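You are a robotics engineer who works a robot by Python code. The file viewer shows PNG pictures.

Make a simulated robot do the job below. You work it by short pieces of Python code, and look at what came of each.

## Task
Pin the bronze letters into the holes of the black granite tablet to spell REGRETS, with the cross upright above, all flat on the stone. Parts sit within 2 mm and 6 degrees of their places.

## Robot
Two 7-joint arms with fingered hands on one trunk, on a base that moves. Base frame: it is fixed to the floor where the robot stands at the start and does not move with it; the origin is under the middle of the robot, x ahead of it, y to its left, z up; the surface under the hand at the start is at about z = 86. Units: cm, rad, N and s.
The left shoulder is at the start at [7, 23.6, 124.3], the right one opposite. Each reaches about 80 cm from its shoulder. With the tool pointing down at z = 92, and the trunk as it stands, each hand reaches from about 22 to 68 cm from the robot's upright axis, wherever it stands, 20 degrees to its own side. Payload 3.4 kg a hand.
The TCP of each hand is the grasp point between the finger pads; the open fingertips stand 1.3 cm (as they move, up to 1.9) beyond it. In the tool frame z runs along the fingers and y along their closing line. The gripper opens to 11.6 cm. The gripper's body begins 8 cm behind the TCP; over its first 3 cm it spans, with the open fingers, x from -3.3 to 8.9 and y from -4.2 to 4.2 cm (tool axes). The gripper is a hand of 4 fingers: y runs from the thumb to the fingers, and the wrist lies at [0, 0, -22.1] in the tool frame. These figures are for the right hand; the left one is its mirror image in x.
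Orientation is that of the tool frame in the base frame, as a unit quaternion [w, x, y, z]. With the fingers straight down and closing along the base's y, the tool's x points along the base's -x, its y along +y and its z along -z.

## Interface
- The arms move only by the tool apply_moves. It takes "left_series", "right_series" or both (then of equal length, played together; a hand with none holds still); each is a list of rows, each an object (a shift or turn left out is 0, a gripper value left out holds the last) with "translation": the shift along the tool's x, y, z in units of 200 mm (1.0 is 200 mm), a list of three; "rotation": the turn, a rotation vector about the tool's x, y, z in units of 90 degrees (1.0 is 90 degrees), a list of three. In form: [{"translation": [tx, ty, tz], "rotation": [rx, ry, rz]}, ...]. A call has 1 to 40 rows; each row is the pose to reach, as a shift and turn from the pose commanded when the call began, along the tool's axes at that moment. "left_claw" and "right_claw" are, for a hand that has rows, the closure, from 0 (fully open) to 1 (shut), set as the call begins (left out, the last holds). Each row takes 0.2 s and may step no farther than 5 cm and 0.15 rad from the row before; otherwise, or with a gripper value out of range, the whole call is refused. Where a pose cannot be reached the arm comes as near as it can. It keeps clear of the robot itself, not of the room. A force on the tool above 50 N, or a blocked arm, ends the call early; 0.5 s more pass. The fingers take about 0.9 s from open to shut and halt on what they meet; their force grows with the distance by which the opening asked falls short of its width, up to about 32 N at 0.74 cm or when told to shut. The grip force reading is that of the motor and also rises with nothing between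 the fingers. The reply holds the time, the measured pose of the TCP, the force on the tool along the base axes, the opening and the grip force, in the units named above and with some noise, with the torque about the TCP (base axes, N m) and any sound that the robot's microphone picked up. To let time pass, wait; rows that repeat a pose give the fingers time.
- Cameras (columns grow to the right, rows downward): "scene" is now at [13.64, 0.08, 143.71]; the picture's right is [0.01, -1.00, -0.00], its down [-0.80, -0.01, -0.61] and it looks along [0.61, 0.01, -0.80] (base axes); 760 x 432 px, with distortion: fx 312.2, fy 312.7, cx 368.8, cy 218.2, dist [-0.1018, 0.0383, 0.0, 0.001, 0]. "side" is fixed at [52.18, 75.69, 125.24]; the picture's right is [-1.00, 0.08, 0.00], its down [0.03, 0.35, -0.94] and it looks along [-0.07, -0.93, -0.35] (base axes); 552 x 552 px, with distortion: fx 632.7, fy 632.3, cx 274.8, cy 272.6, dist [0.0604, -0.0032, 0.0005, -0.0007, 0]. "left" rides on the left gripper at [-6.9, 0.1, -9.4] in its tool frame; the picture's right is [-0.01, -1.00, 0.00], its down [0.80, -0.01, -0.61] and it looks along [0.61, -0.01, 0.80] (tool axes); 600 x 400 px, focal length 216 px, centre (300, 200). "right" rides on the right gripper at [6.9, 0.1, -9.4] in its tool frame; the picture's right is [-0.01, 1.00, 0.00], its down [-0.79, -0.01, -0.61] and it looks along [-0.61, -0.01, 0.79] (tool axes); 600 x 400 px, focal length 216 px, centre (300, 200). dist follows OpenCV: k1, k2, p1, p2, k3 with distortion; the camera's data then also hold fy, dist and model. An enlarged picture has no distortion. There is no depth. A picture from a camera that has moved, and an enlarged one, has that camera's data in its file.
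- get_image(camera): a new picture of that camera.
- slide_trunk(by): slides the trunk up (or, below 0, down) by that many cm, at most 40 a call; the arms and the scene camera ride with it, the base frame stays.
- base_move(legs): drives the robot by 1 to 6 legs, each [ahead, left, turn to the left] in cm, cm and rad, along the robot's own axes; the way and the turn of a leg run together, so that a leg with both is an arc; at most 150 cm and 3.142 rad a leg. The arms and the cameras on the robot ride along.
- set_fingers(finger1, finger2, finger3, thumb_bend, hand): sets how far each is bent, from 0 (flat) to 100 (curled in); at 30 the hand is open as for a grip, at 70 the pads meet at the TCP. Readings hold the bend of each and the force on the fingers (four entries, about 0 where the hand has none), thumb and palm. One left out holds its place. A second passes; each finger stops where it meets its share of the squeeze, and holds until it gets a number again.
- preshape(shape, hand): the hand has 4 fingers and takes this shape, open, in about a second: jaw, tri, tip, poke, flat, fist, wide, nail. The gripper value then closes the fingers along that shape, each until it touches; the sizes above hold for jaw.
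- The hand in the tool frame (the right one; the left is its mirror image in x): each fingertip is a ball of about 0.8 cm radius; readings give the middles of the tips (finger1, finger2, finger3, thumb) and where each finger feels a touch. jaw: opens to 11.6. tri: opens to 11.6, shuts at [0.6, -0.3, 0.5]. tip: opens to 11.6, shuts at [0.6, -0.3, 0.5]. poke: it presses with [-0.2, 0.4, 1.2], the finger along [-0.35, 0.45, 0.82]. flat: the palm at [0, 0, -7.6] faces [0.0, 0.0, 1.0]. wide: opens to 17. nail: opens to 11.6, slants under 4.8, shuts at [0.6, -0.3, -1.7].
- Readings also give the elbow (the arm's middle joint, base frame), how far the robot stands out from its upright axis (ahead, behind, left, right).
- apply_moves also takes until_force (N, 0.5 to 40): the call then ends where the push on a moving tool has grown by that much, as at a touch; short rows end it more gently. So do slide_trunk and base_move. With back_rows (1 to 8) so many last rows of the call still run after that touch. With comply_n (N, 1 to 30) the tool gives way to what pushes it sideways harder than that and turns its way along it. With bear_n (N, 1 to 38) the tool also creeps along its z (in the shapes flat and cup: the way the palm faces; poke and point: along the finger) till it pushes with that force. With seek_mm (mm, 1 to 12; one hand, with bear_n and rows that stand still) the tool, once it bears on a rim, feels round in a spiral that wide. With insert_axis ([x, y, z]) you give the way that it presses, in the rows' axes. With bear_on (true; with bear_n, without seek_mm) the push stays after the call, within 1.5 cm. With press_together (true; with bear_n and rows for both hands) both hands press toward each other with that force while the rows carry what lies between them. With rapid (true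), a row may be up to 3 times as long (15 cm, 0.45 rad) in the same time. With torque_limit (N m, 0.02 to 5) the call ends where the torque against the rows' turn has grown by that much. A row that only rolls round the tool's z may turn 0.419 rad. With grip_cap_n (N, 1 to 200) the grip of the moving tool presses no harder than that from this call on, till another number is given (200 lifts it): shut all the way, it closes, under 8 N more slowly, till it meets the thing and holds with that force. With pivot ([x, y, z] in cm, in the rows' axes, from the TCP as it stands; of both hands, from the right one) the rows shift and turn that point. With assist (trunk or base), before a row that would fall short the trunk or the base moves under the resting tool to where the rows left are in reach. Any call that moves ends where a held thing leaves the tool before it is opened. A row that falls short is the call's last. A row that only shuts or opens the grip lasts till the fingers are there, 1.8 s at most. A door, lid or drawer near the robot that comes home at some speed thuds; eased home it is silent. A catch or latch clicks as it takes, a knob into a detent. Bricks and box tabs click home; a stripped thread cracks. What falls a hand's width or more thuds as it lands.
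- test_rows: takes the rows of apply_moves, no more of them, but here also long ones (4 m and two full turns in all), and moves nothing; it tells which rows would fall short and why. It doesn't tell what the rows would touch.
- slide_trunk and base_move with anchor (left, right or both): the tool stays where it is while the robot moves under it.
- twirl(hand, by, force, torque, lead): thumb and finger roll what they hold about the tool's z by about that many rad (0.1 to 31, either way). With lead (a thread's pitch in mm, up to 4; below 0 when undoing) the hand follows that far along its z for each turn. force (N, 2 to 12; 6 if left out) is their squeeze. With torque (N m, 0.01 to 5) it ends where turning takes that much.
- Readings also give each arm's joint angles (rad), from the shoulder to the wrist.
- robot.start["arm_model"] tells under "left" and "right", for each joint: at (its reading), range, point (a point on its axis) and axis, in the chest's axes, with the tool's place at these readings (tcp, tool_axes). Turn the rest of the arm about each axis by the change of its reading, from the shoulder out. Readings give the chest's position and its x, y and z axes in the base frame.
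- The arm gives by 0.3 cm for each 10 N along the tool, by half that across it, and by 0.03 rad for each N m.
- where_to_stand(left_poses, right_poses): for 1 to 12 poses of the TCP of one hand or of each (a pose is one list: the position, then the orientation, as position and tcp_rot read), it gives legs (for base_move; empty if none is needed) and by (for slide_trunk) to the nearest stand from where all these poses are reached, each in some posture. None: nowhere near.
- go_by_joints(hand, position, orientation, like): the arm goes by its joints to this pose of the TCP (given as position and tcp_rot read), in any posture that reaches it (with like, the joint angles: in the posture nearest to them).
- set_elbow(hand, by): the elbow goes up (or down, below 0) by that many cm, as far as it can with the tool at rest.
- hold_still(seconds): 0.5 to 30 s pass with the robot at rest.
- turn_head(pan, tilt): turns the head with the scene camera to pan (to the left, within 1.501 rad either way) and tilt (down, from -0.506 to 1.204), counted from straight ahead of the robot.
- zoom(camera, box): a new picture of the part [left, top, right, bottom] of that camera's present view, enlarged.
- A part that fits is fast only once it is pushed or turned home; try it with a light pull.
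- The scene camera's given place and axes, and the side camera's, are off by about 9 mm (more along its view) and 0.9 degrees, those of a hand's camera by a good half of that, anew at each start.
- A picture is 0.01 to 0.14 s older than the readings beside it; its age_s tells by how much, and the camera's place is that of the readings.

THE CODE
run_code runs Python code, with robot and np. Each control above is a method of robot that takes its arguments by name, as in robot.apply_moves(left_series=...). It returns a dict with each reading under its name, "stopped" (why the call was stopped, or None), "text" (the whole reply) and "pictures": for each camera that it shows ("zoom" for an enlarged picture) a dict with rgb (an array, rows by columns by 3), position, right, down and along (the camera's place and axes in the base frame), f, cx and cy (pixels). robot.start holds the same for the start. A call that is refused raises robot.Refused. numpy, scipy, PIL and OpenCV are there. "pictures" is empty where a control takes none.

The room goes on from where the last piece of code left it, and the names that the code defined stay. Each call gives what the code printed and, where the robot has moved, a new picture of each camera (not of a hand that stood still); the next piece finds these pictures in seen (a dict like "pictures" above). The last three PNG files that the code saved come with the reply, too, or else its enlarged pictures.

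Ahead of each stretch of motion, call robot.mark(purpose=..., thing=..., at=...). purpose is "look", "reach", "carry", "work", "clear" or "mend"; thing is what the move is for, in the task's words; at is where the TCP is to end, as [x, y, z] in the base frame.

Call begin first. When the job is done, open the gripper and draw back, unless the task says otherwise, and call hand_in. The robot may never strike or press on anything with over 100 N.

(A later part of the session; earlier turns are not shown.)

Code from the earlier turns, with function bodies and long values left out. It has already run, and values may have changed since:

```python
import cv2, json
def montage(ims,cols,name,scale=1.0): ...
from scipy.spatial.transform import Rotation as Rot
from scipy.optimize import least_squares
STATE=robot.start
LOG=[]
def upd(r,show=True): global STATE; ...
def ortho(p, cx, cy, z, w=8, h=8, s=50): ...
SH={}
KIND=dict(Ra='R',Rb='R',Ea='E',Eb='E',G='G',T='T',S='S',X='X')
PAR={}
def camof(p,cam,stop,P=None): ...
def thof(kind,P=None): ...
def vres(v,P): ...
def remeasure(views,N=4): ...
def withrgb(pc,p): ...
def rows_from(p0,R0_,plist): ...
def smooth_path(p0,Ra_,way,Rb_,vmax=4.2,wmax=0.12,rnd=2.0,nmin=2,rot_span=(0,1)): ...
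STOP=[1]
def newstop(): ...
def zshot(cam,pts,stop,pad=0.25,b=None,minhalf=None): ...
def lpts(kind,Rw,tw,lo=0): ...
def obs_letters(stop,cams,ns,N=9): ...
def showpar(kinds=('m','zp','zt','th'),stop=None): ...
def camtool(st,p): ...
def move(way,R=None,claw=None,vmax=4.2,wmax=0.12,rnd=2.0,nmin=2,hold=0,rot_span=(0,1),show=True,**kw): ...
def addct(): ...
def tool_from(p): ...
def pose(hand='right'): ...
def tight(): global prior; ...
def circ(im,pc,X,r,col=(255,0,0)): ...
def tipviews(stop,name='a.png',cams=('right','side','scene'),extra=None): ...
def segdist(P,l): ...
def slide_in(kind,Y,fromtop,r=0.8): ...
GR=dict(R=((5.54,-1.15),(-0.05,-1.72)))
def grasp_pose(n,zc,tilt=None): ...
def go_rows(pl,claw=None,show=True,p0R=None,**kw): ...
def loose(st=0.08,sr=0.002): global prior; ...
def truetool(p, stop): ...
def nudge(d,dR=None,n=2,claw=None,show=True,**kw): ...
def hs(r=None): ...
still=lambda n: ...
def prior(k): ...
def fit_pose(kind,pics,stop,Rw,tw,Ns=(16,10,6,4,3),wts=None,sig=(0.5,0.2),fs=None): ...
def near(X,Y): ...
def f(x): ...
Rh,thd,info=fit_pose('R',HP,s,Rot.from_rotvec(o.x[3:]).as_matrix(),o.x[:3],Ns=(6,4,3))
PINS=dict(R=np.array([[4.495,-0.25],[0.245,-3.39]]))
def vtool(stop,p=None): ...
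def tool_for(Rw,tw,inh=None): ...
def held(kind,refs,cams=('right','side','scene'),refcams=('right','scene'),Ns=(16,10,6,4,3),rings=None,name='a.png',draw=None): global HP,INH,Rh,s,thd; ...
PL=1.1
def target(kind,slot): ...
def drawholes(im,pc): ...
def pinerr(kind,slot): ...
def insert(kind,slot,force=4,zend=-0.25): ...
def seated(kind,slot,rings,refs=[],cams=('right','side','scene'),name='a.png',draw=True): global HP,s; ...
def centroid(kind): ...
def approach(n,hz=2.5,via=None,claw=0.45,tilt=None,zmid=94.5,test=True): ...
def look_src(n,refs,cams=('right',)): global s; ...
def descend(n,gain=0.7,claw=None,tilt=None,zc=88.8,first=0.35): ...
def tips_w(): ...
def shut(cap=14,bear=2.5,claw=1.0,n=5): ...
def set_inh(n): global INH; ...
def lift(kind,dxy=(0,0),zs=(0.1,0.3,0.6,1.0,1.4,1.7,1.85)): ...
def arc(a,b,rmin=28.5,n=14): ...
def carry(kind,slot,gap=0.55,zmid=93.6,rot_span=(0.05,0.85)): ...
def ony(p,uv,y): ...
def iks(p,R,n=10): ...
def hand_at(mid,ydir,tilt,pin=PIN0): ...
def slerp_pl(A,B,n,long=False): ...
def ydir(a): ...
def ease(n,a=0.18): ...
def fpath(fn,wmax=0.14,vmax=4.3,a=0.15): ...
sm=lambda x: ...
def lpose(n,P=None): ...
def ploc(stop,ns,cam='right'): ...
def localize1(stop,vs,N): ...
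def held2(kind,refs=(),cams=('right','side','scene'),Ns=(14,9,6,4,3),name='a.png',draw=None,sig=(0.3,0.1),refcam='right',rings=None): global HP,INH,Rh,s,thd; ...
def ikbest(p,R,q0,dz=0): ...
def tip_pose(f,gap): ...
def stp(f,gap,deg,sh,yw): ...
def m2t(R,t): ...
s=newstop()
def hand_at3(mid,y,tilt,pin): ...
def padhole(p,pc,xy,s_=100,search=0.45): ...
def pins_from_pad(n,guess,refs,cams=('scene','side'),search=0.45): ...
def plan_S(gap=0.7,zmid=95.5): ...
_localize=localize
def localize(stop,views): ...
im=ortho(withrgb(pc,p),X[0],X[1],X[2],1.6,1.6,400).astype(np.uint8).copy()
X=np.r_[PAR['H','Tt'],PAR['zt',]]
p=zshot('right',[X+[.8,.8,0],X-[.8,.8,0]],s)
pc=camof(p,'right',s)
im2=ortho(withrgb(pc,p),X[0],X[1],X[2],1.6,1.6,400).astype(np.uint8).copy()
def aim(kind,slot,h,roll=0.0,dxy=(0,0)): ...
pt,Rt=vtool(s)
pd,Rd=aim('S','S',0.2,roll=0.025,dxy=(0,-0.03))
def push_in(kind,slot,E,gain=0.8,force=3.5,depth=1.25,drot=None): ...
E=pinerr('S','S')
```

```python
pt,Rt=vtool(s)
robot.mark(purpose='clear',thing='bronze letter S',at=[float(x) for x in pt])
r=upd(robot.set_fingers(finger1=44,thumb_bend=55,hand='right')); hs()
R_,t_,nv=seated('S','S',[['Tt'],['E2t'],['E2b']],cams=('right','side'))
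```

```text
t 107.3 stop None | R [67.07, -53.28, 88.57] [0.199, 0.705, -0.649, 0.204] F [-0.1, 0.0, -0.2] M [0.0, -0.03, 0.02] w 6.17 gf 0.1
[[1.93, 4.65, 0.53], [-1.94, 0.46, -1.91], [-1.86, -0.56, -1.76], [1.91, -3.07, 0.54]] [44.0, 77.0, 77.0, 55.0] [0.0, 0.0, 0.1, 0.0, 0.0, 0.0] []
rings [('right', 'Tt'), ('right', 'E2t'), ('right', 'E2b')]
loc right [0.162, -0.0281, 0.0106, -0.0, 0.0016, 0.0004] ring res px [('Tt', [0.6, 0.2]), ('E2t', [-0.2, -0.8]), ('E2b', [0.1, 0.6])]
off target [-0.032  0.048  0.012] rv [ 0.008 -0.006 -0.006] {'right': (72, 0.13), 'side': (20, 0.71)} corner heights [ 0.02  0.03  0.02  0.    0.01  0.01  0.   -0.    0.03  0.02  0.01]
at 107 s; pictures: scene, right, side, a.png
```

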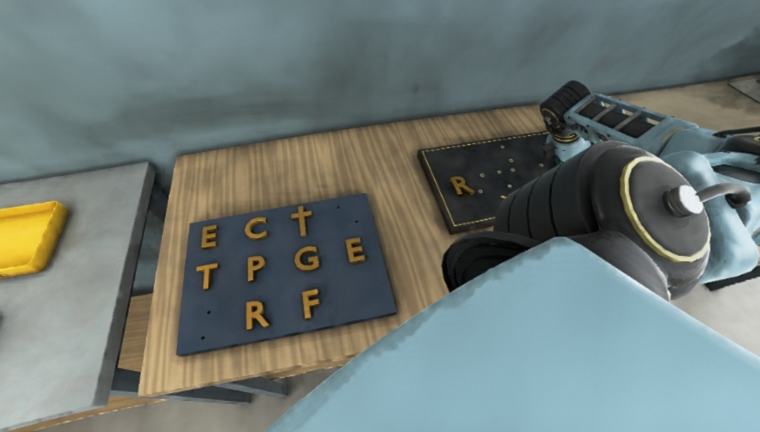

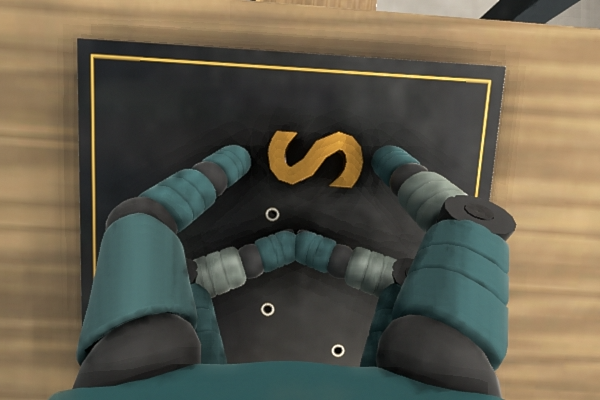

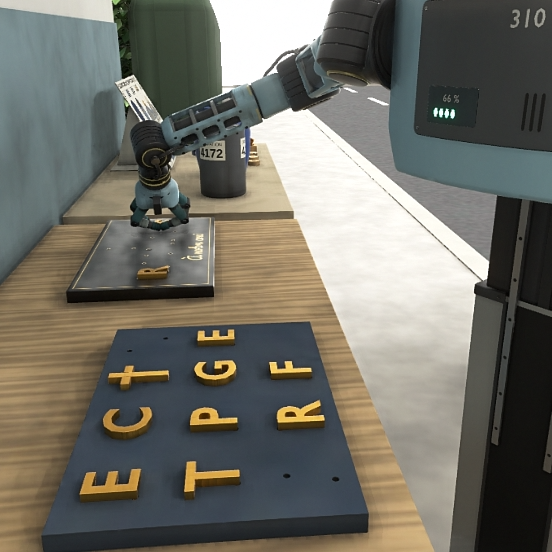

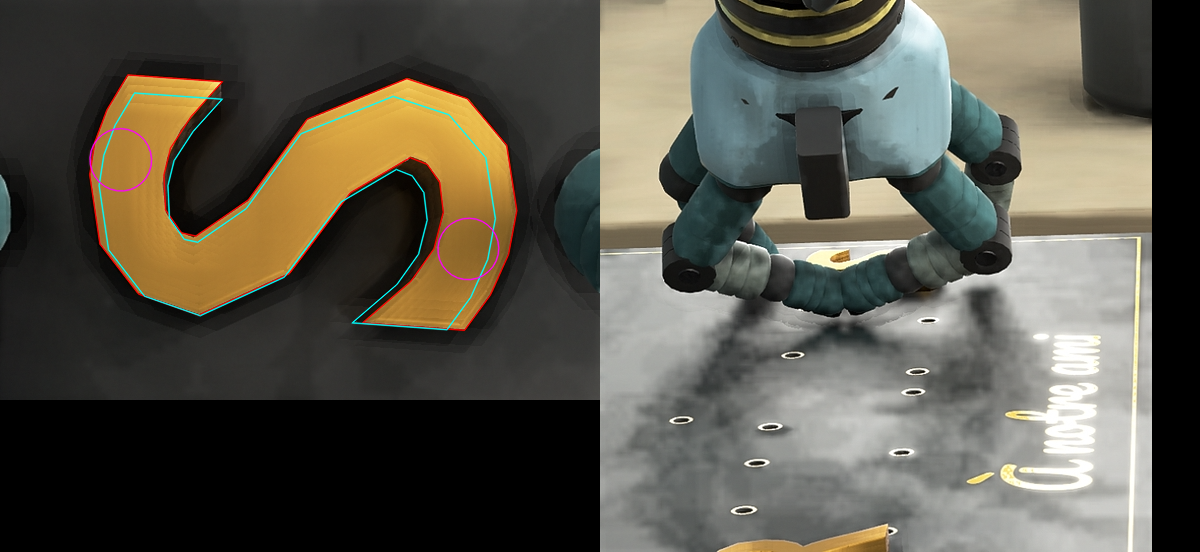

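```python
KIND['S1']='S'; PAR['L','S1']=np.r_[t_[:2],Rot.from_matrix(R_).as_rotvec()[2]]
print(PAR['L','S1'],PAR['L','R1'],PAR['zt',],[ (k,round(float(thof(k)),3)) for k in SH])
for r in LOG:
    if 'right_fingertips' in r:
        T=r['right_fingertips']; print(r['time'],r['right_position'][2],r.get('right_shape'),T[0][1:],T[3][1:],r['right_bend'],r['right_finger forces'][0],r['right_finger forces'][4],'gf',r['right_gripper_force'],'Fz',(r.get('right_mean force') or r['right_contact_force'])[2])
for k in 'TEGRX': print(k,[l.round(2).tolist() for l in SH[k]])
```

```text
[ 63.713 -54.      0.005] [ 63.287 -23.297   0.012] [88.015] [('R', 0.86), ('G', 0.86), ('S', 0.86), ('E', 0.86), ('T', 0.86), ('X', 0.801), ('Sm', 0.86)]
2.8 115.63 jaw [6.62, 0.55] [-6.62, 0.55] [30.0, 30.0, 30.0, 30.0] 0.1 0.0 gf 0.1 Fz 0.0
4.3 115.61 jaw [6.62, 0.55] [-6.62, 0.55] [30.0, 30.0, 30.0, 30.0] 0.0 0.0 gf 0.1 Fz -0.1
7.1 115.55 jaw [6.62, 0.55] [-6.62, 0.55] [30.0, 30.0, 30.0, 30.0] 0.0 0.0 gf 0.0 Fz -0.3
8.0 115.54 tip [6.62, 0.55] [-6.62, 0.55] [30.0, 30.0, 30.0, 30.0] 0.0 0.1 gf 0.1 Fz -0.4
11.3 97.96 tip [6.62, 0.55] [-6.62, 0.55] [30.0, 30.0, 30.0, 30.0] 0.1 0.0 gf 0.1 Fz -0.4
12.8 93.51 tip [3.49, 0.52] [-3.82, 0.41] [51.0, 51.0, 51.0, 49.0] 0.0 0.1 gf 0.1 Fz 0.0
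13.3 93.51 tip [3.96, 0.52] [-4.0, 0.5] [48.0, 48.0, 48.0, 48.0] 0.1 0.1 gf 0.1 Fz -0.33
18.2 89.41 tip [3.99, 0.49] [-4.0, 0.5] [48.0, 48.0, 48.0, 48.0] 1.5 0.0 gf 0.1 Fz 1.7
18.8 89.53 tip [3.97, 0.5] [-4.0, 0.5] [48.0, 48.0, 48.0, 48.0] 0.8 0.0 gf 0.2 Fz 0.4
20.1 89.62 fingers [2.86, 0.61] [-2.53, 0.7] [56.0, 48.0, 48.0, 62.0] 1.2 6.0 gf 3.6 Fz 3.06
20.7 89.73 fingers [2.68, 0.73] [-2.45, 0.86] [56.0, 48.0, 48.0, 62.0] 2.1 4.3 gf 2.8 Fz 3.4
21.9 90.1 fingers [2.68, 0.73] [-2.39, 0.78] [56.0, 48.0, 48.0, 64.0] 1.8 2.8 gf 2.3 Fz 1.0
23.7 89.79 fingers [2.68, 0.73] [-2.39, 0.78] [56.0, 48.0, 48.0, 64.0] 3.1 3.8 gf 3.8 Fz 1.8
26.5 89.54 tip [2.82, 0.47] [-2.3, 0.52] [56.0, 71.0, 71.0, 61.0] 4.8 8.1 gf 15.8 Fz 2.24
28.7 91.93 tip [2.46, 0.43] [-1.7, 0.25] [59.0, 72.0, 72.0, 62.0] 13.4 12.6 gf 16.4 Fz -0.1
30.2 91.0 tip [2.46, 0.43] [-1.7, 0.25] [59.0, 72.0, 72.0, 62.0] 13.2 12.9 gf 15.7 Fz -0.9
34.1 91.3 tip [2.39, 0.43] [-1.83, 0.43] [59.0, 72.0, 72.0, 62.0] 13.5 13.2 gf 15.8 Fz -0.6
36.7 89.99 tip [2.3, 0.42] [-1.95, 0.39] [60.0, 72.0, 72.0, 62.0] 13.2 14.2 gf 15.9 Fz -0.6
39.6 93.14 tip [3.45, 0.53] [-3.37, 0.46] [52.0, 52.0, 52.0, 52.0] 0.1 0.0 gf 0.2 Fz 0.2
44.1 91.78 tip [4.04, 0.55] [-3.9, 0.48] [48.0, 48.0, 48.0, 48.0] 0.0 0.0 gf 0.0 Fz 0.2
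47.2 89.45 tip [3.58, 0.48] [-3.61, 0.38] [51.0, 51.0, 51.0, 50.0] 0.0 0.0 gf 0.0 Fz -0.3
47.9 89.41 tip [3.58, 0.48] [-3.61, 0.38] [51.0, 51.0, 51.0, 50.0] 2.9 0.8 gf 0.0 Fz 1.51
49.5 89.44 tip [3.2, 0.49] [-3.09, 0.43] [53.0, 66.0, 66.0, 54.0] 2.4 1.3 gf 0.1 Fz 2.69
50.8 89.41 tip [2.98, 0.39] [-2.93, 0.42] [55.0, 71.0, 71.0, 55.0] 15.6 13.0 gf 14.4 Fz 2.47
52.5 91.06 tip [2.98, 0.39] [-2.82, 0.34] [55.0, 71.0, 71.0, 55.0] 13.1 12.7 gf 14.5 Fz -0.5
56.1 93.59 tip [1.28, 0.46] [-1.49, 0.45] [67.0, 70.0, 70.0, 64.0] 0.0 0.0 gf 0.0 Fz -1.2
57.1 93.5 nail [6.22, 0.64] [-6.37, 0.57] [32.0, 33.0, 33.0, 30.0] 0.0 0.0 gf 0.2 Fz 0.0
63.8 91.99 nail [3.45, -0.91] [-3.55, -0.85] [52.0, 53.0, 52.0, 48.0] 0.1 0.0 gf 0.1 Fz 0.3
66.4 91.98 nail [0.64, -1.73] [-0.38, -1.75] [76.0, 77.0, 76.0, 57.0] 0.1 0.1 gf 23.8 Fz 0.02
67.8 91.98 fingers [2.11, -0.41] [-3.68, 0.39] [63.0, 77.0, 77.0, 50.0] 0.0 0.1 gf 0.1 Fz -0.08
68.6 91.98 fingers [3.0, 0.23] [-3.68, 0.39] [55.0, 77.0, 77.0, 50.0] 0.0 0.0 gf 0.0 Fz 0.22
72.4 88.73 fingers [3.67, 0.51] [-3.76, 0.49] [50.0, 77.0, 77.0, 51.0] 0.0 4.2 gf 2.0 Fz 4.6
73.2 88.79 fingers [3.67, 0.51] [-3.74, 0.36] [50.0, 77.0, 77.0, 48.0] 0.0 0.0 gf 0.1 Fz 0.9
74.3 88.89 fingers [3.6, 0.86] [-2.28, 0.79] [50.0, 77.0, 77.0, 64.0] 8.5 9.7 gf 9.8 Fz 2.05
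74.8 88.89 fingers [3.6, 0.86] [-2.28, 0.79] [50.0, 77.0, 77.0, 65.0] 8.3 9.8 gf 9.3 Fz 4.35
76.7 89.18 fingers [1.85, 0.65] [-1.2, 0.59] [62.0, 77.0, 77.0, 69.0] 0.1 0.0 gf 0.1 Fz -0.1
78.6 91.22 fingers [1.85, 0.65] [-1.2, 0.59] [62.0, 77.0, 77.0, 69.0] 0.0 0.0 gf 0.1 Fz -0.1
79.9 91.22 fingers [3.42, 0.45] [-3.59, 0.48] [52.0, 77.0, 77.0, 51.0] 0.1 0.0 gf 0.0 Fz 0.21
82.4 88.71 fingers [3.69, 0.49] [-3.69, 0.49] [50.0, 77.0, 77.0, 51.0] 0.0 0.0 gf 0.1 Fz 0.4
83.7 88.8 fingers [3.45, 0.65] [-2.59, 0.84] [51.0, 77.0, 77.0, 62.0] 3.9 6.6 gf 5.3 Fz 1.66
84.3 88.79 fingers [3.45, 0.65] [-2.66, 0.76] [51.0, 77.0, 77.0, 62.0] 4.6 8.3 gf 6.5 Fz 5.7
87.7 87.22 fingers [3.51, 0.75] [-2.55, 0.77] [51.0, 77.0, 77.0, 62.0] 3.9 3.8 gf 4.1 Fz -0.6
89.6 86.84 fingers [3.51, 0.75] [-2.55, 0.77] [51.0, 77.0, 77.0, 62.0] 3.8 3.8 gf 3.5 Fz -1.3
90.4 86.8 fingers [3.51, 0.75] [-2.55, 0.77] [51.0, 77.0, 77.0, 62.0] 3.7 4.0 gf 3.8 Fz -0.3
91.8 86.83 fingers [4.58, 0.5] [-3.37, 0.51] [44.0, 77.0, 77.0, 53.0] 0.0 0.0 gf 0.1 Fz 0.29
95.0 89.32 fingers [4.58, 0.5] [-3.37, 0.51] [44.0, 77.0, 77.0, 53.0] 0.1 0.1 gf 0.0 Fz -0.6
96.3 89.34 fingers [3.97, 0.6] [-1.97, 0.71] [48.0, 77.0, 77.0, 66.0] 4.8 5.4 gf 4.8 Fz 0.08
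96.8 89.33 fingers [3.97, 0.6] [-1.97, 0.71] [48.0, 77.0, 77.0, 65.0] 5.0 5.0 gf 4.8 Fz 0.68
98.2 91.52 fingers [3.97, 0.6] [-1.97, 0.71] [48.0, 77.0, 77.0, 65.0] 4.9 4.8 gf 5.5 Fz -0.8
103.3 89.67 fingers [3.97, 0.6] [-1.97, 0.71] [48.0, 77.0, 77.0, 65.0] 4.9 4.8 gf 4.8 Fz -0.4
104.2 89.38 fingers [3.97, 0.6] [-1.97, 0.71] [48.0, 77.0, 77.0, 65.0] 4.9 4.8 gf 4.7 Fz -1.1
106.2 88.52 fingers [3.97, 0.6] [-1.97, 0.71] [48.0, 77.0, 77.0, 65.0] 4.7 5.7 gf 5.1 Fz 0.7
107.3 88.57 fingers [4.65, 0.53] [-3.07, 0.54] [44.0, 77.0, 77.0, 55.0] 0.0 0.0 gf 0.1 Fz -0.08
T [[[3.92, 2.01], [3.92, 0.45], [-0.0, 0.45], [0.0, -0.45], [3.92, -0.45], [3.92, -2.01], [4.75, -2.01], [4.75, 2.01]]]
E [[[-0.0, 0.0], [0.0, -2.86], [0.83, -2.86], [0.83, -0.89], [1.98, -0.89], [1.98, -2.73], [2.81, -2.73], [2.81, -0.89], [3.92, -0.89], [3.92, -2.79], [4.75, -2.79], [4.74, 0.01]]]
G [[[4.68, -3.6], [4.81, -3.06], [4.85, -2.51], [4.51, -1.23], [3.63, -0.33], [2.38, 0.0], [1.13, -0.33], [0.29, -1.24], [-0.01, -2.48], [0.02, -3.12], [0.15, -3.73], [0.4, -4.36], [2.51, -4.36], [2.5, -2.6], [1.67, -2.6], [1.67, -3.46], [0.97, -3.47], [0.86, -3.05], [0.83, -2.63], [1.03, -1.72], [1.59, -1.14], [2.39, -0.92], [3.21, -1.13], [3.78, -1.7], [4.0, -2.54], [3.96, -3.05], [3.81, -3.59], [3.49, -4.26], [4.43, -4.26]]]
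R [[[-0.01, -0.01], [-0.0, -0.9], [1.96, -0.9], [1.91, -1.29], [1.65, -1.64], [0.98, -2.14], [0.0, -2.77], [0.0, -3.84], [1.09, -3.1], [2.02, -2.47], [2.23, -2.2], [2.46, -2.52], [2.84, -2.76], [3.37, -2.86], [4.1, -2.66], [4.58, -2.11], [4.74, -1.28], [4.74, 0.01]], [[3.95, -0.89], [3.94, -1.19], [3.87, -1.65], [3.68, -1.86], [3.39, -1.94], [3.09, -1.89], [2.87, -1.64], [2.78, -1.19], [2.77, -0.89]]]
X [[[5.16, 0.5], [5.16, 2.09], [4.18, 2.09], [4.18, 0.5], [-0.01, 0.5], [-0.01, -0.49], [4.18, -0.5], [4.18, -2.09], [5.17, -2.09], [5.16, -0.5], [6.76, -0.5], [6.76, 0.49]]]
at 107 s; pictures: none, as the robot has not moved
```

```python
PIN0=np.array([1.92,0.9,0.53]); TILT=0.0
GR['T']=((5.55,0.0),(-0.8,0.0)); GR['E']=((5.55,-1.19),(-0.8,-1.19))
def reach(n,hz=1.8,zmid=94.0,rot_span=(0.03,0.7),cap=9,go=True):
    pg,Rg=grasp_pose(n,88.9); pt,Rt=vtool(s); ph=pg+[0,0,hz]
    u=(ph-pt)/np.linalg.norm(ph-pt); a=pt+u*0.6; a[2]=zmid; b=ph-u*1.5; b[2]=zmid
    pl=smooth_path(pt,Rt,[a]+arc(a,b)+[b,ph],Rg,vmax=4.6,rnd=1.2,rot_span=rot_span)
    t=robot.test_rows(right_series=rows_from(pt,Rt,pl))['text']; print(len(pl),t[:300])
    T=np.array(STATE['right_fingertips']); print([((T@R.T+p)[:,2].min().round(1).item(),np.linalg.norm((p-pt)[:2]).round(1).item()) for p,R in pl[:5]])
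    if not t.startswith('every row') or not go: return None
    robot.mark(purpose='reach',thing='bronze '+('cross' if KIND[n]=='X' else 'letter '+KIND[n]),at=[float(x) for x in pg])
    r=go_rows(pl,p0R=(pt,Rt),grip_cap_n=cap); hs(); print(r['right_elbow'],r['right_joint angles']); return r
print(KIND)
r=reach('T')
if r:
    nv,pt,Rt=look_src('T',['T','Ea']); pg,Rg=grasp_pose('T',88.9); print(pg-pt,Rot.from_matrix(Rg@Rt.T).as_rotvec()); tipviews(s)
```

```text
{'Ra': 'R', 'Rb': 'R', 'Ea': 'E', 'Eb': 'E', 'G': 'G', 'T': 'T', 'S': 'S', 'X': 'X', 'R1': 'R', 'Sd': 'Sm', 'Se': 'S', 'S1': 'S'}
23 every row is in reach
right fingertips at the last pose, as now bent (base frame): [[51.0, 28.9, 90.6], [55.2, 32.8, 93.0], [56.1, 32.8, 92.9], [58.7, 29.0, 90.7]]
[(89.7, 0.1), (92.0, 0.3), (94.4, 2.0), (94.4, 6.5), (94.3, 11.1)]
t 113.1 stop None | R [55.58, 30.84, 91.26] [-0.002, 0.709, -0.706, 0.002] F [0.7, 0.1, -0.2] M [0.0, 0.0, 0.01] w 6.11 gf 0.0
[[1.93, 4.65, 0.53], [-1.94, 0.46, -1.91], [-1.86, -0.56, -1.76], [1.88, -3.01, 0.5]] [44.0, 77.0, 77.0, 56.0] [0.0, 0.0, 0.0, 0.1, 0.0, 0.1] []
[57.69, 1.59, 122.63] [1.522, 0.152, -1.871, 1.302, -1.543, 1.26, 1.756]
right T [-2. -4.] 0.98 116 | right Ea [-3. -5.] 0.95 184 | 
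loc right [0.0079, 0.0491, 0.0128, -0.0006, 0.0005, -0.0] rms 0.119
[-0.127 -0.007 -1.774] [ 0.002  0.004 -0.   ]
at 113 s; pictures: scene, right, side, a.png
```

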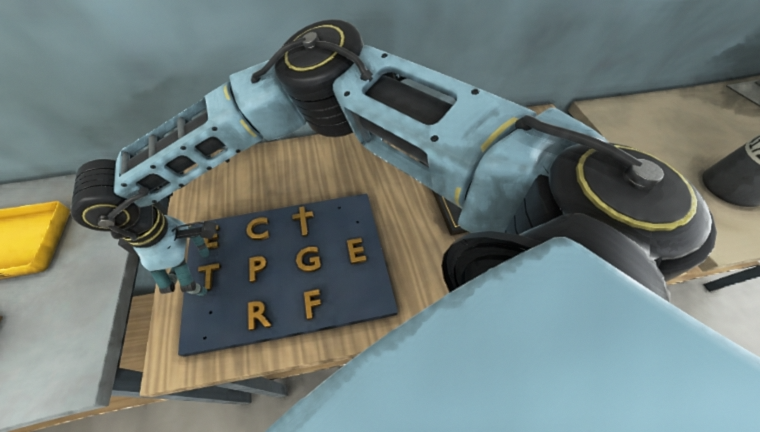

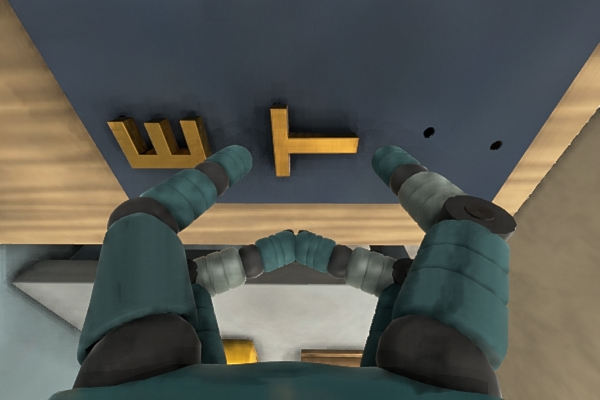

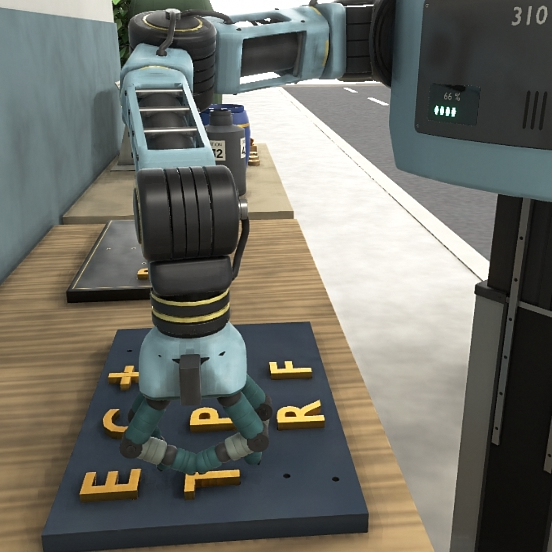

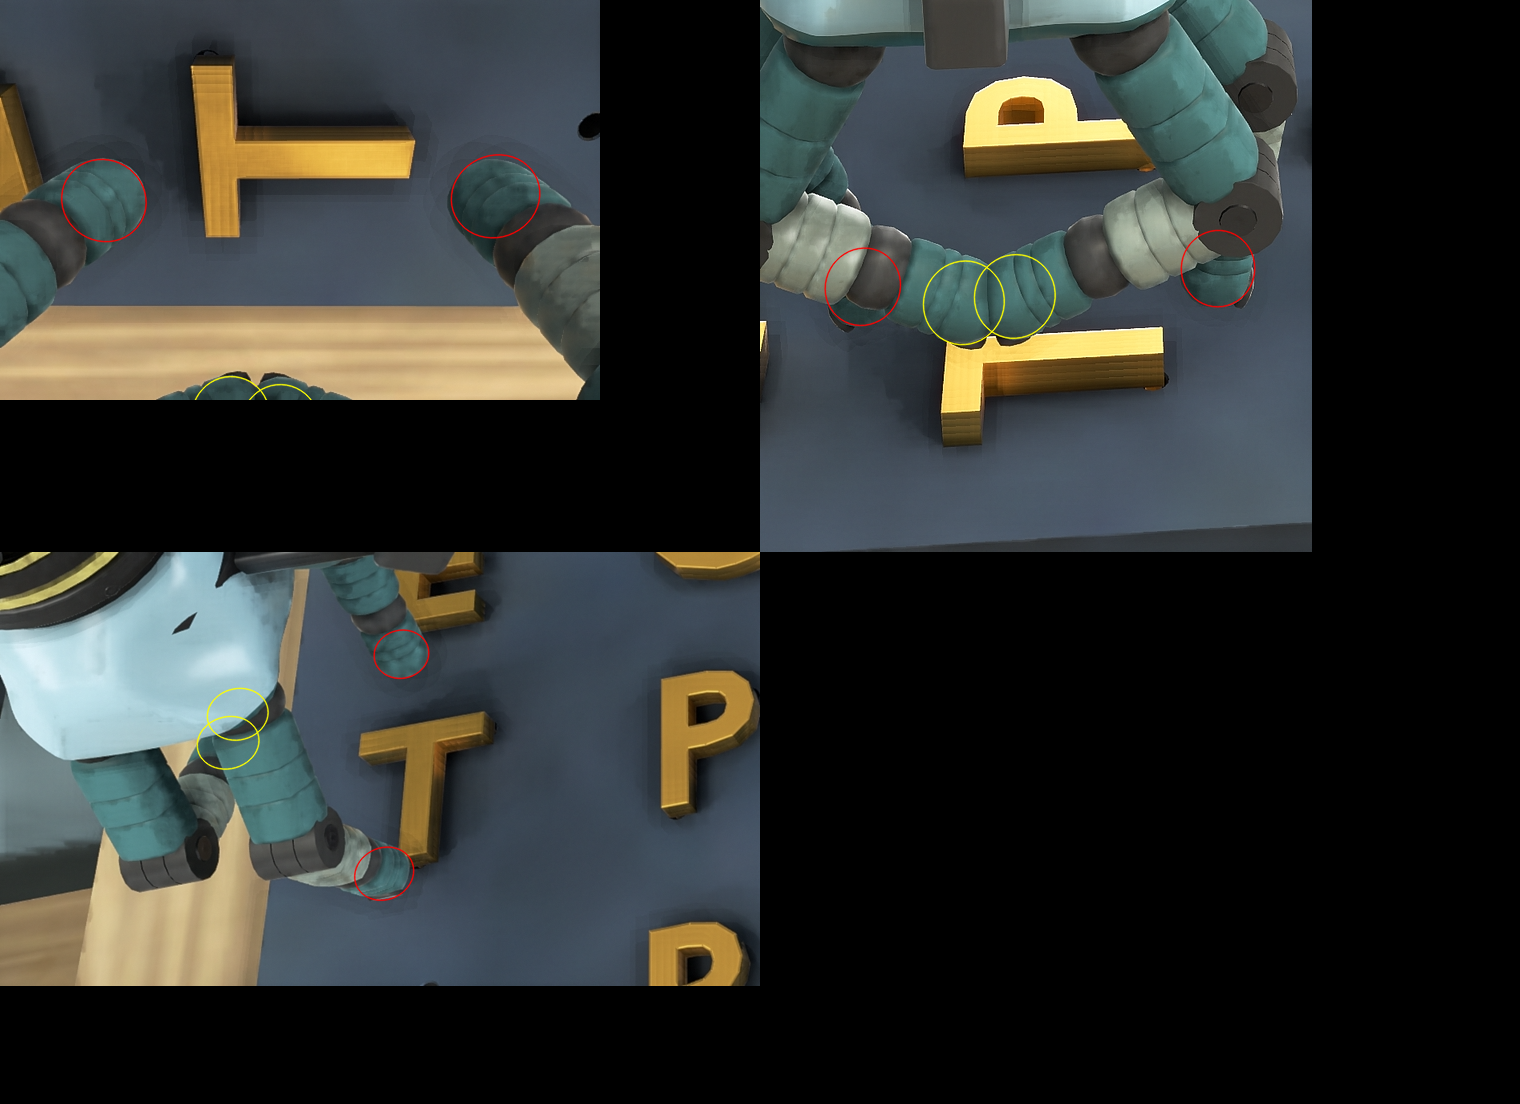

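```python
def down(n,gain=0.75):
    pg,Rg=grasp_pose(n,88.9); pt,Rt=vtool(s); e=pg-pt; h=-e[2]; rv=Rot.from_matrix(Rg@Rt.T).as_rotvec()
    hs_=[h-0.25,h-0.7,max(0.55,h-1.15),0.3,0.15,0.05,-0.04,-0.12,-0.2,-0.28,-0.36]
    pl=[]
    for i,hh in enumerate(hs_):
        f_=min(1,(i+1)/2); pl.append((np.r_[pt[:2]+e[:2]*gain*f_,pg[2]+hh],Rot.from_rotvec(rv*f_).as_matrix()@Rt))
    r=go_rows(pl,p0R=(pt,Rt),until_force=2.0); hs(); return r
def tips_in(n):
    Rw,tw=lpose(n); T=tips_w(); print('tips in letter frame',[(Rw.T@(T[i]-tw)).round(2).tolist() for i in(0,3)])
r=down('T')
nv,pt,Rt=look_src('T',['T','Ea']); tips_in('T')
```

```text
t 115.8 stop stopped in row 11 (right hand): the force on the tool changed by as much as was asked; the commanded pose now lies on the row's line, as far along as the tool got | R [55.62, 30.94, 89.47] [0.001, 0.709, -0.705, 0.0] F [1.1, 0.9, 2.9] M [-0.03, -0.13, 0.03] w 6.03 gf 1.2
[[1.93, 4.65, 0.53], [-1.94, 0.46, -1.91], [-1.86, -0.56, -1.76], [1.9, -2.91, 0.61]] [44.0, 77.0, 77.0, 57.0] [0.0, 0.0, 0.1, 0.1, 3.3, 0.0] ['right_touch: [-, -, -, [1.59, -3.34, 1.47]]']
right T [5. 4.] 0.98 117 | right Ea [6. 3.] 0.89 169 | 
loc right [-0.0764, -0.0507, -0.0139, 0.0001, -0.0001, 0.0002] rms 0.127
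tips in letter frame [[-1.26, 0.11, 0.91], [6.3, 0.15, 0.82]]
at 116 s; pictures: scene, right, side, 755_zoom.png, 756_zoom.png
```

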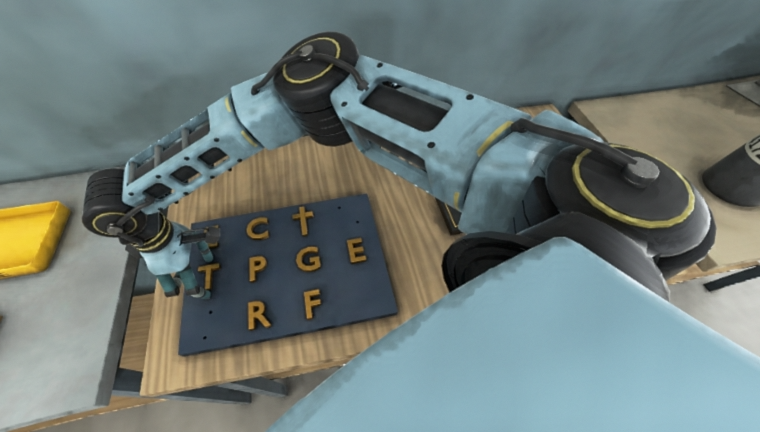

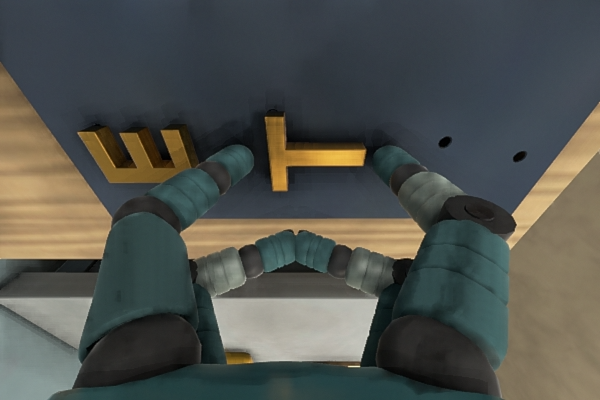

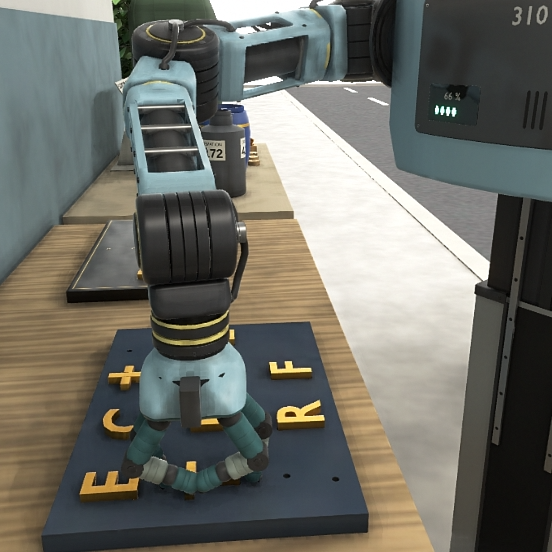

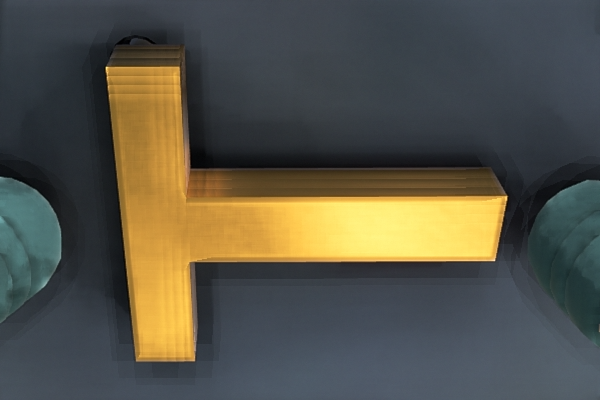

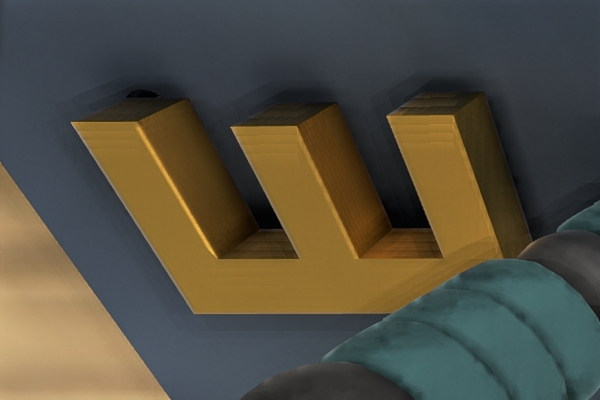

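```python
pt,Rt=vtool(s); T=tips_w(); c=T[0]
dR=Rot.from_rotvec([0,-0.014,0]).as_matrix()   # thumb (at +x) goes up
print((dR@(T[3]-c))-(T[3]-c))
r=go_rows([(c+dR@(pt-c)+[0,-0.09,0.0],dR@Rt)],p0R=(pt,Rt)); hs()
r=upd(robot.set_fingers(finger1=68,thumb_bend=70,hand='right')); hs()
nv,pt,Rt=look_src('T',['T','Ea']); tips_in('T')
```

```text
[0.001 0.    0.106]
t 116.5 stop None | R [55.6, 30.7, 89.35] [-0.005, 0.709, -0.705, 0.003] F [0.2, -0.4, 0.3] M [-0.01, -0.01, 0.01] w 6.15 gf 0.2
[[1.93, 4.65, 0.53], [-1.94, 0.46, -1.91], [-1.86, -0.56, -1.76], [1.81, -3.05, 0.39]] [44.0, 77.0, 77.0, 53.0] [0.1, 0.1, 0.0, 0.0, 0.1, 0.1] []
t 117.9 stop None | R [55.59, 30.69, 89.66] [-0.007, 0.71, -0.705, 0.007] F [1.0, 0.5, 8.1] M [-0.1, -0.3, 0.07] w 4.99 gf 4.9
[[1.91, 3.95, 0.51], [-1.94, 0.46, -1.91], [-1.86, -0.56, -1.76], [1.9, -2.56, 0.81]] [48.0, 77.0, 77.0, 63.0] [2.0, 0.0, 0.1, 0.0, 8.3, 0.0] ['right_touch: [[1.92, 3.29, 0.63], -, -, [1.74, -2.93, 1.71]]']
right T [-2.  3.] 0.96 115 | right Ea [12. -1.] 0.9 175 | 
loc right [-0.0932, -0.0113, -0.0755, 0.0001, -0.0003, -0.0031] rms 0.19
tips in letter frame [[-0.56, -0.06, 1.04], [5.95, -0.02, 0.87]]
at 118 s; pictures: scene, right, side, 765_zoom.png, 766_zoom.png
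```

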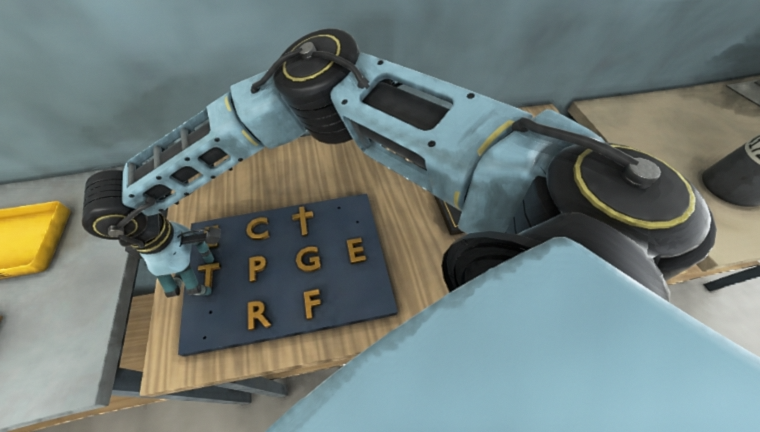

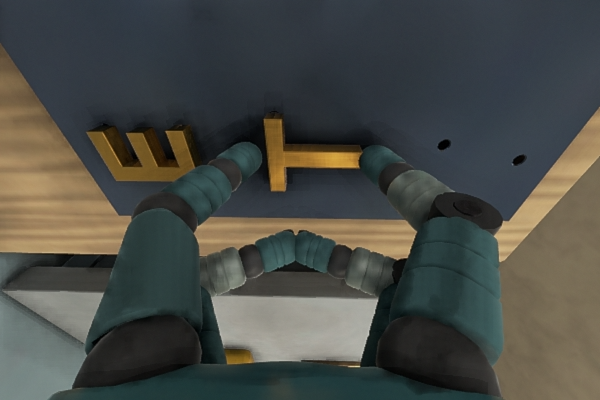

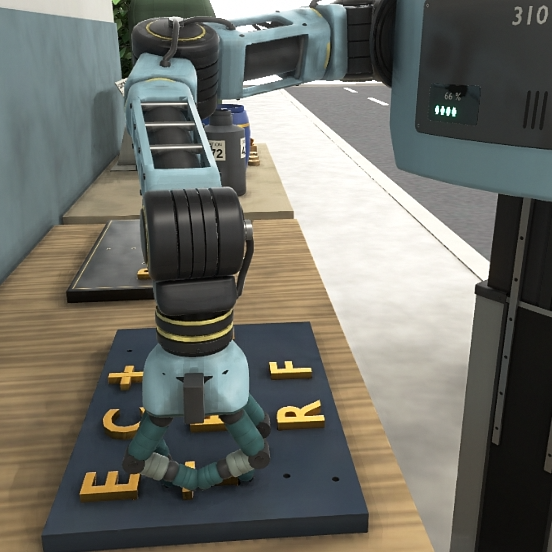

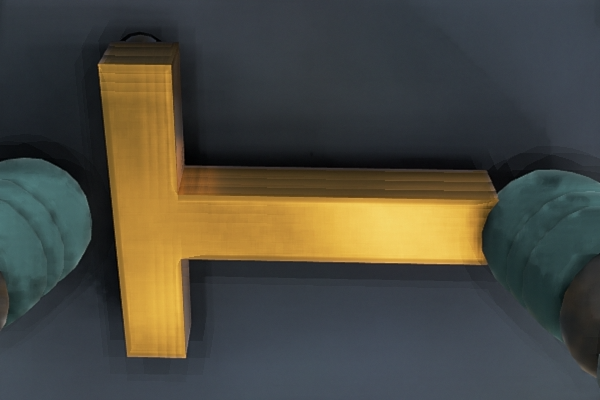

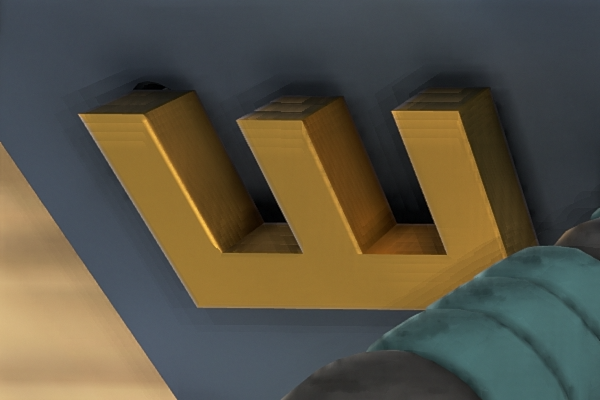

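```python
pt,Rt=vtool(s); T=tips_w(); c=T[0]
dR=Rot.from_rotvec([0,-0.012,0]).as_matrix()
q=(c+dR@(pt-c)+[0,0,0.24],dR@Rt)
r=go_rows([q,q,q],p0R=(pt,Rt)); hs()
nv,pt,Rt=look_src('T',['T','Ea']); tips_in('T'); tipviews(s,cams=('right','scene'))
```

```text
t 119.1 stop None | R [55.55, 30.78, 89.75] [-0.008, 0.71, -0.704, 0.009] F [-0.4, 0.0, 4.6] M [-0.07, -0.15, 0.05] w 4.73 gf 3.1
[[1.97, 3.78, 0.55], [-1.94, 0.46, -1.91], [-1.86, -0.56, -1.76], [1.87, -2.31, 0.92]] [49.0, 77.0, 77.0, 66.0] [1.7, 0.0, 0.0, 0.1, 4.3, 0.1] ['right_touch: [[1.92, 3.18, 0.62], -, -, [1.66, -2.73, 1.86]]']
right T [-6. 13.] 0.96 111 | right Ea [9. 8.] 0.91 179 | 
loc right [-0.0606, -0.1233, -0.083, 0.0007, 0.0001, -0.0034] rms 0.249
tips in letter frame [[-0.46, -0.12, 1.09], [5.63, 0.01, 0.87]]
at 119 s; pictures: scene, side, a.png
```

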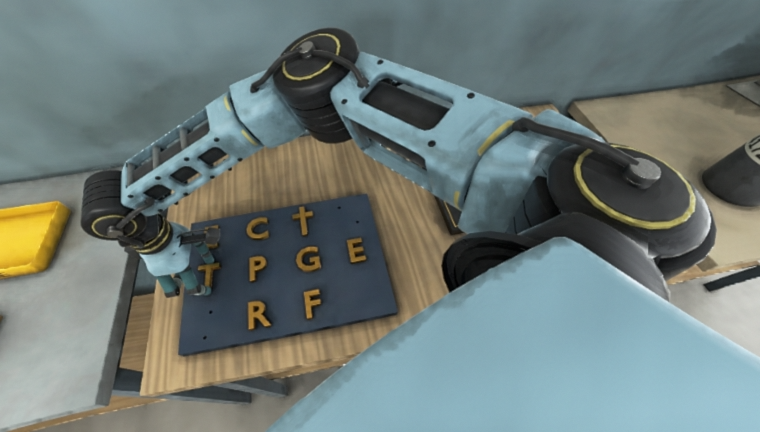

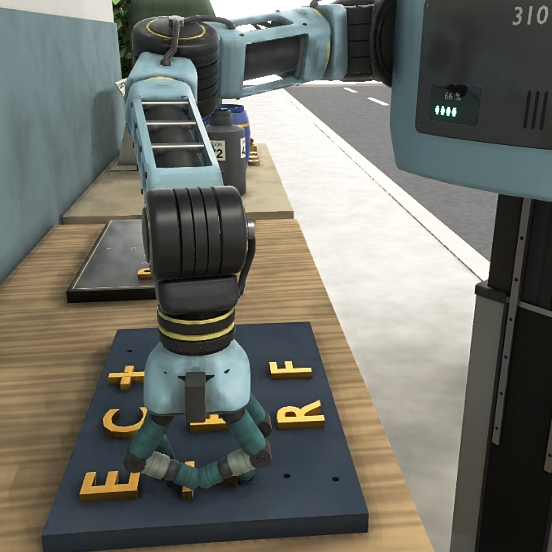

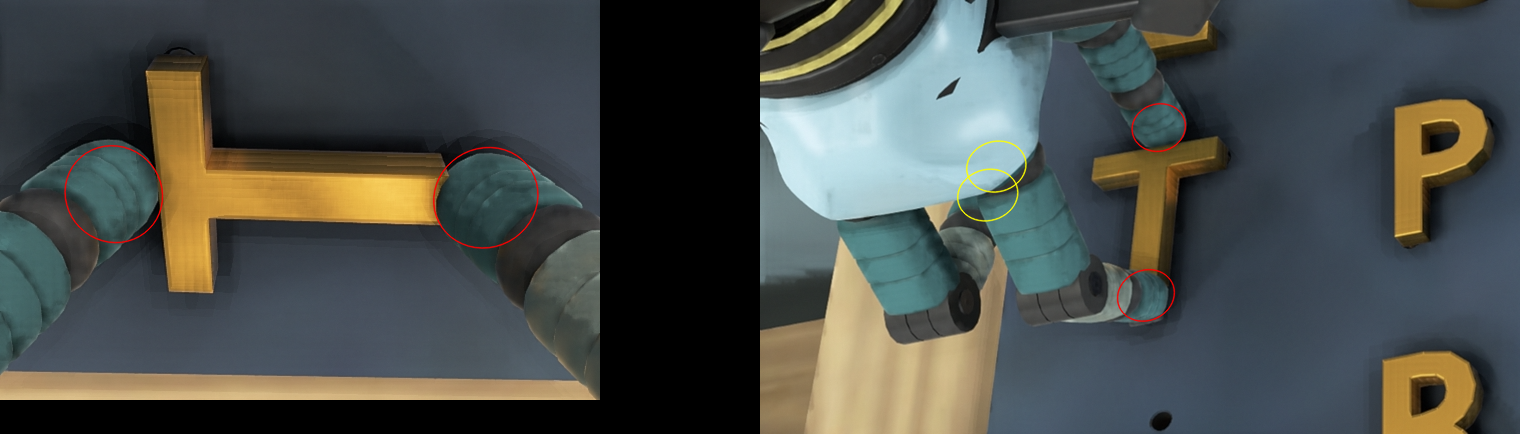

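```python
pt,Rt=vtool(s); T=tips_w(); c=T[3]
dR=Rot.from_rotvec([0,-0.026,0]).as_matrix()
q=(c+dR@(pt-c)+[-0.33,0.03,0.03],dR@Rt)
r=go_rows([q,q,q,q],p0R=(pt,Rt)); hs()
nv=ploc(newstop(),['T','Ea']); s=STOP[0]; tips_in('T'); tipviews(s,cams=('right','scene'))
```

```text
t 120.5 stop None | R [55.19, 30.76, 89.84] [-0.021, 0.709, -0.704, 0.022] F [-0.8, 0.2, 6.9] M [-0.06, -0.19, 0.0] w 4.67 gf 4.0
[[2.01, 3.69, 0.59], [-1.94, 0.46, -1.91], [-1.86, -0.56, -1.76], [1.86, -2.5, 1.07]] [50.0, 77.0, 77.0, 68.0] [1.0, 0.1, 0.0, 0.0, 6.6, 0.0] ['right_touch: [[1.86, 3.01, 0.54], -, -, [1.65, -2.75, 1.92]]']
ploc [-0.073 -0.    -0.11  -0.    -0.    -0.003] [('T', 124, 1.73), ('Ea', 184, 0.28)]
tips in letter frame [[-0.61, -0.2, 0.99], [5.59, -0.01, 0.88]]
at 120 s; pictures: scene, side, a.png
```

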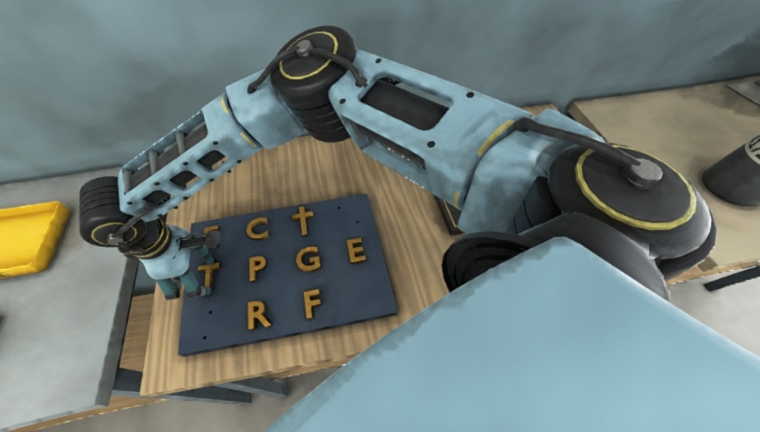

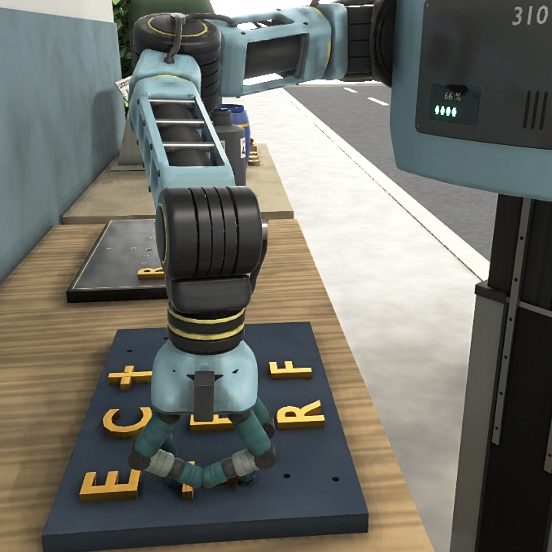

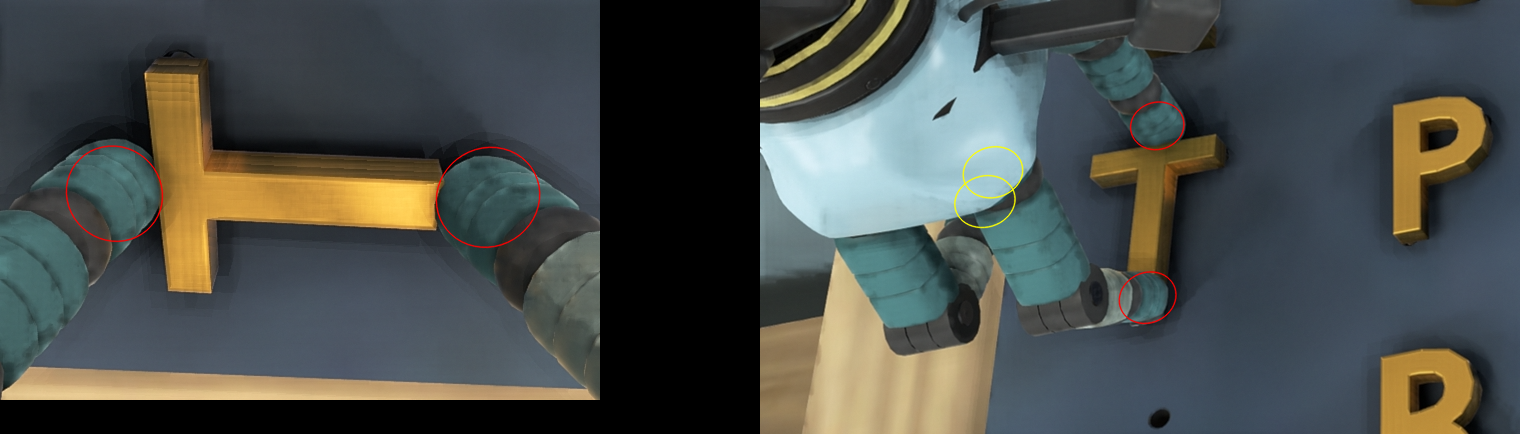

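```python
robot.mark(purpose='mend',thing='bronze letter T, thumb nail stuck on the pad',at=[54.7,30.8,89.5])
r=upd(robot.set_fingers(finger1=50,thumb_bend=52,hand='right')); hs()
def refit(n,refs,cams=('right','scene')):
    global s
    s=newstop(); ploc(s,refs)
    if 'scene' in cams: ploc(s,refs+[m for m in ('G','X','Rb','Eb') if m in ONPAD and m!=n and m not in refs],'scene')
    Rw,tw=lpose(n); HP={c:zshot(c,lpts(KIND[n],Rw,tw),s,pad=0.3) for c in cams}
    R,t,info=fit_pose(KIND[n],HP,s,Rw,tw,Ns=(14,9,6,4,3)); print(n,'moved',t-tw,Rot.from_matrix(R@Rw.T).as_rotvec(),info); return R,t
ONPAD={'T','Ea','Eb','G','X','Rb'}
T0pose=lpose('T')
R,t=refit('T',['Ea']); tips_in('T')
```

```text
t 121.9 stop None | R [55.2, 30.83, 89.6] [-0.019, 0.709, -0.705, 0.018] F [-0.4, -0.4, -0.1] M [0.03, 0.02, 0.0] w 5.75 gf 0.0
[[1.89, 3.72, 0.52], [-1.9, 0.58, -1.82], [-1.86, -0.74, -1.78], [1.83, -3.5, 0.72]] [50.0, 76.0, 76.0, 55.0] [0.0, 0.0, 0.1, 0.0, 0.0, 0.0] []
ploc [-0.06  -0.023 -0.056  0.    -0.001 -0.   ] [('Ea', 169, 0.19)]
ploc [ 0.013 -0.013  0.011 -0.     0.     0.   ] [('Ea', 70, 0.12), ('G', 168, 0.15), ('X', 120, 0.07), ('Rb', 151, 0.36), ('Eb', 150, 0.06)]
T moved [ 0.114  0.051 -0.021] [ 0.001  0.001 -0.006] {'right': (133, 0.25), 'scene': (145, 0.47)}
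tips in letter frame [[-0.7, 0.04, 0.87], [6.52, 0.11, 1.04]]
at 122 s; pictures: scene, right, side, 805_zoom.png, 807_zoom.png, 809_zoom.png
```

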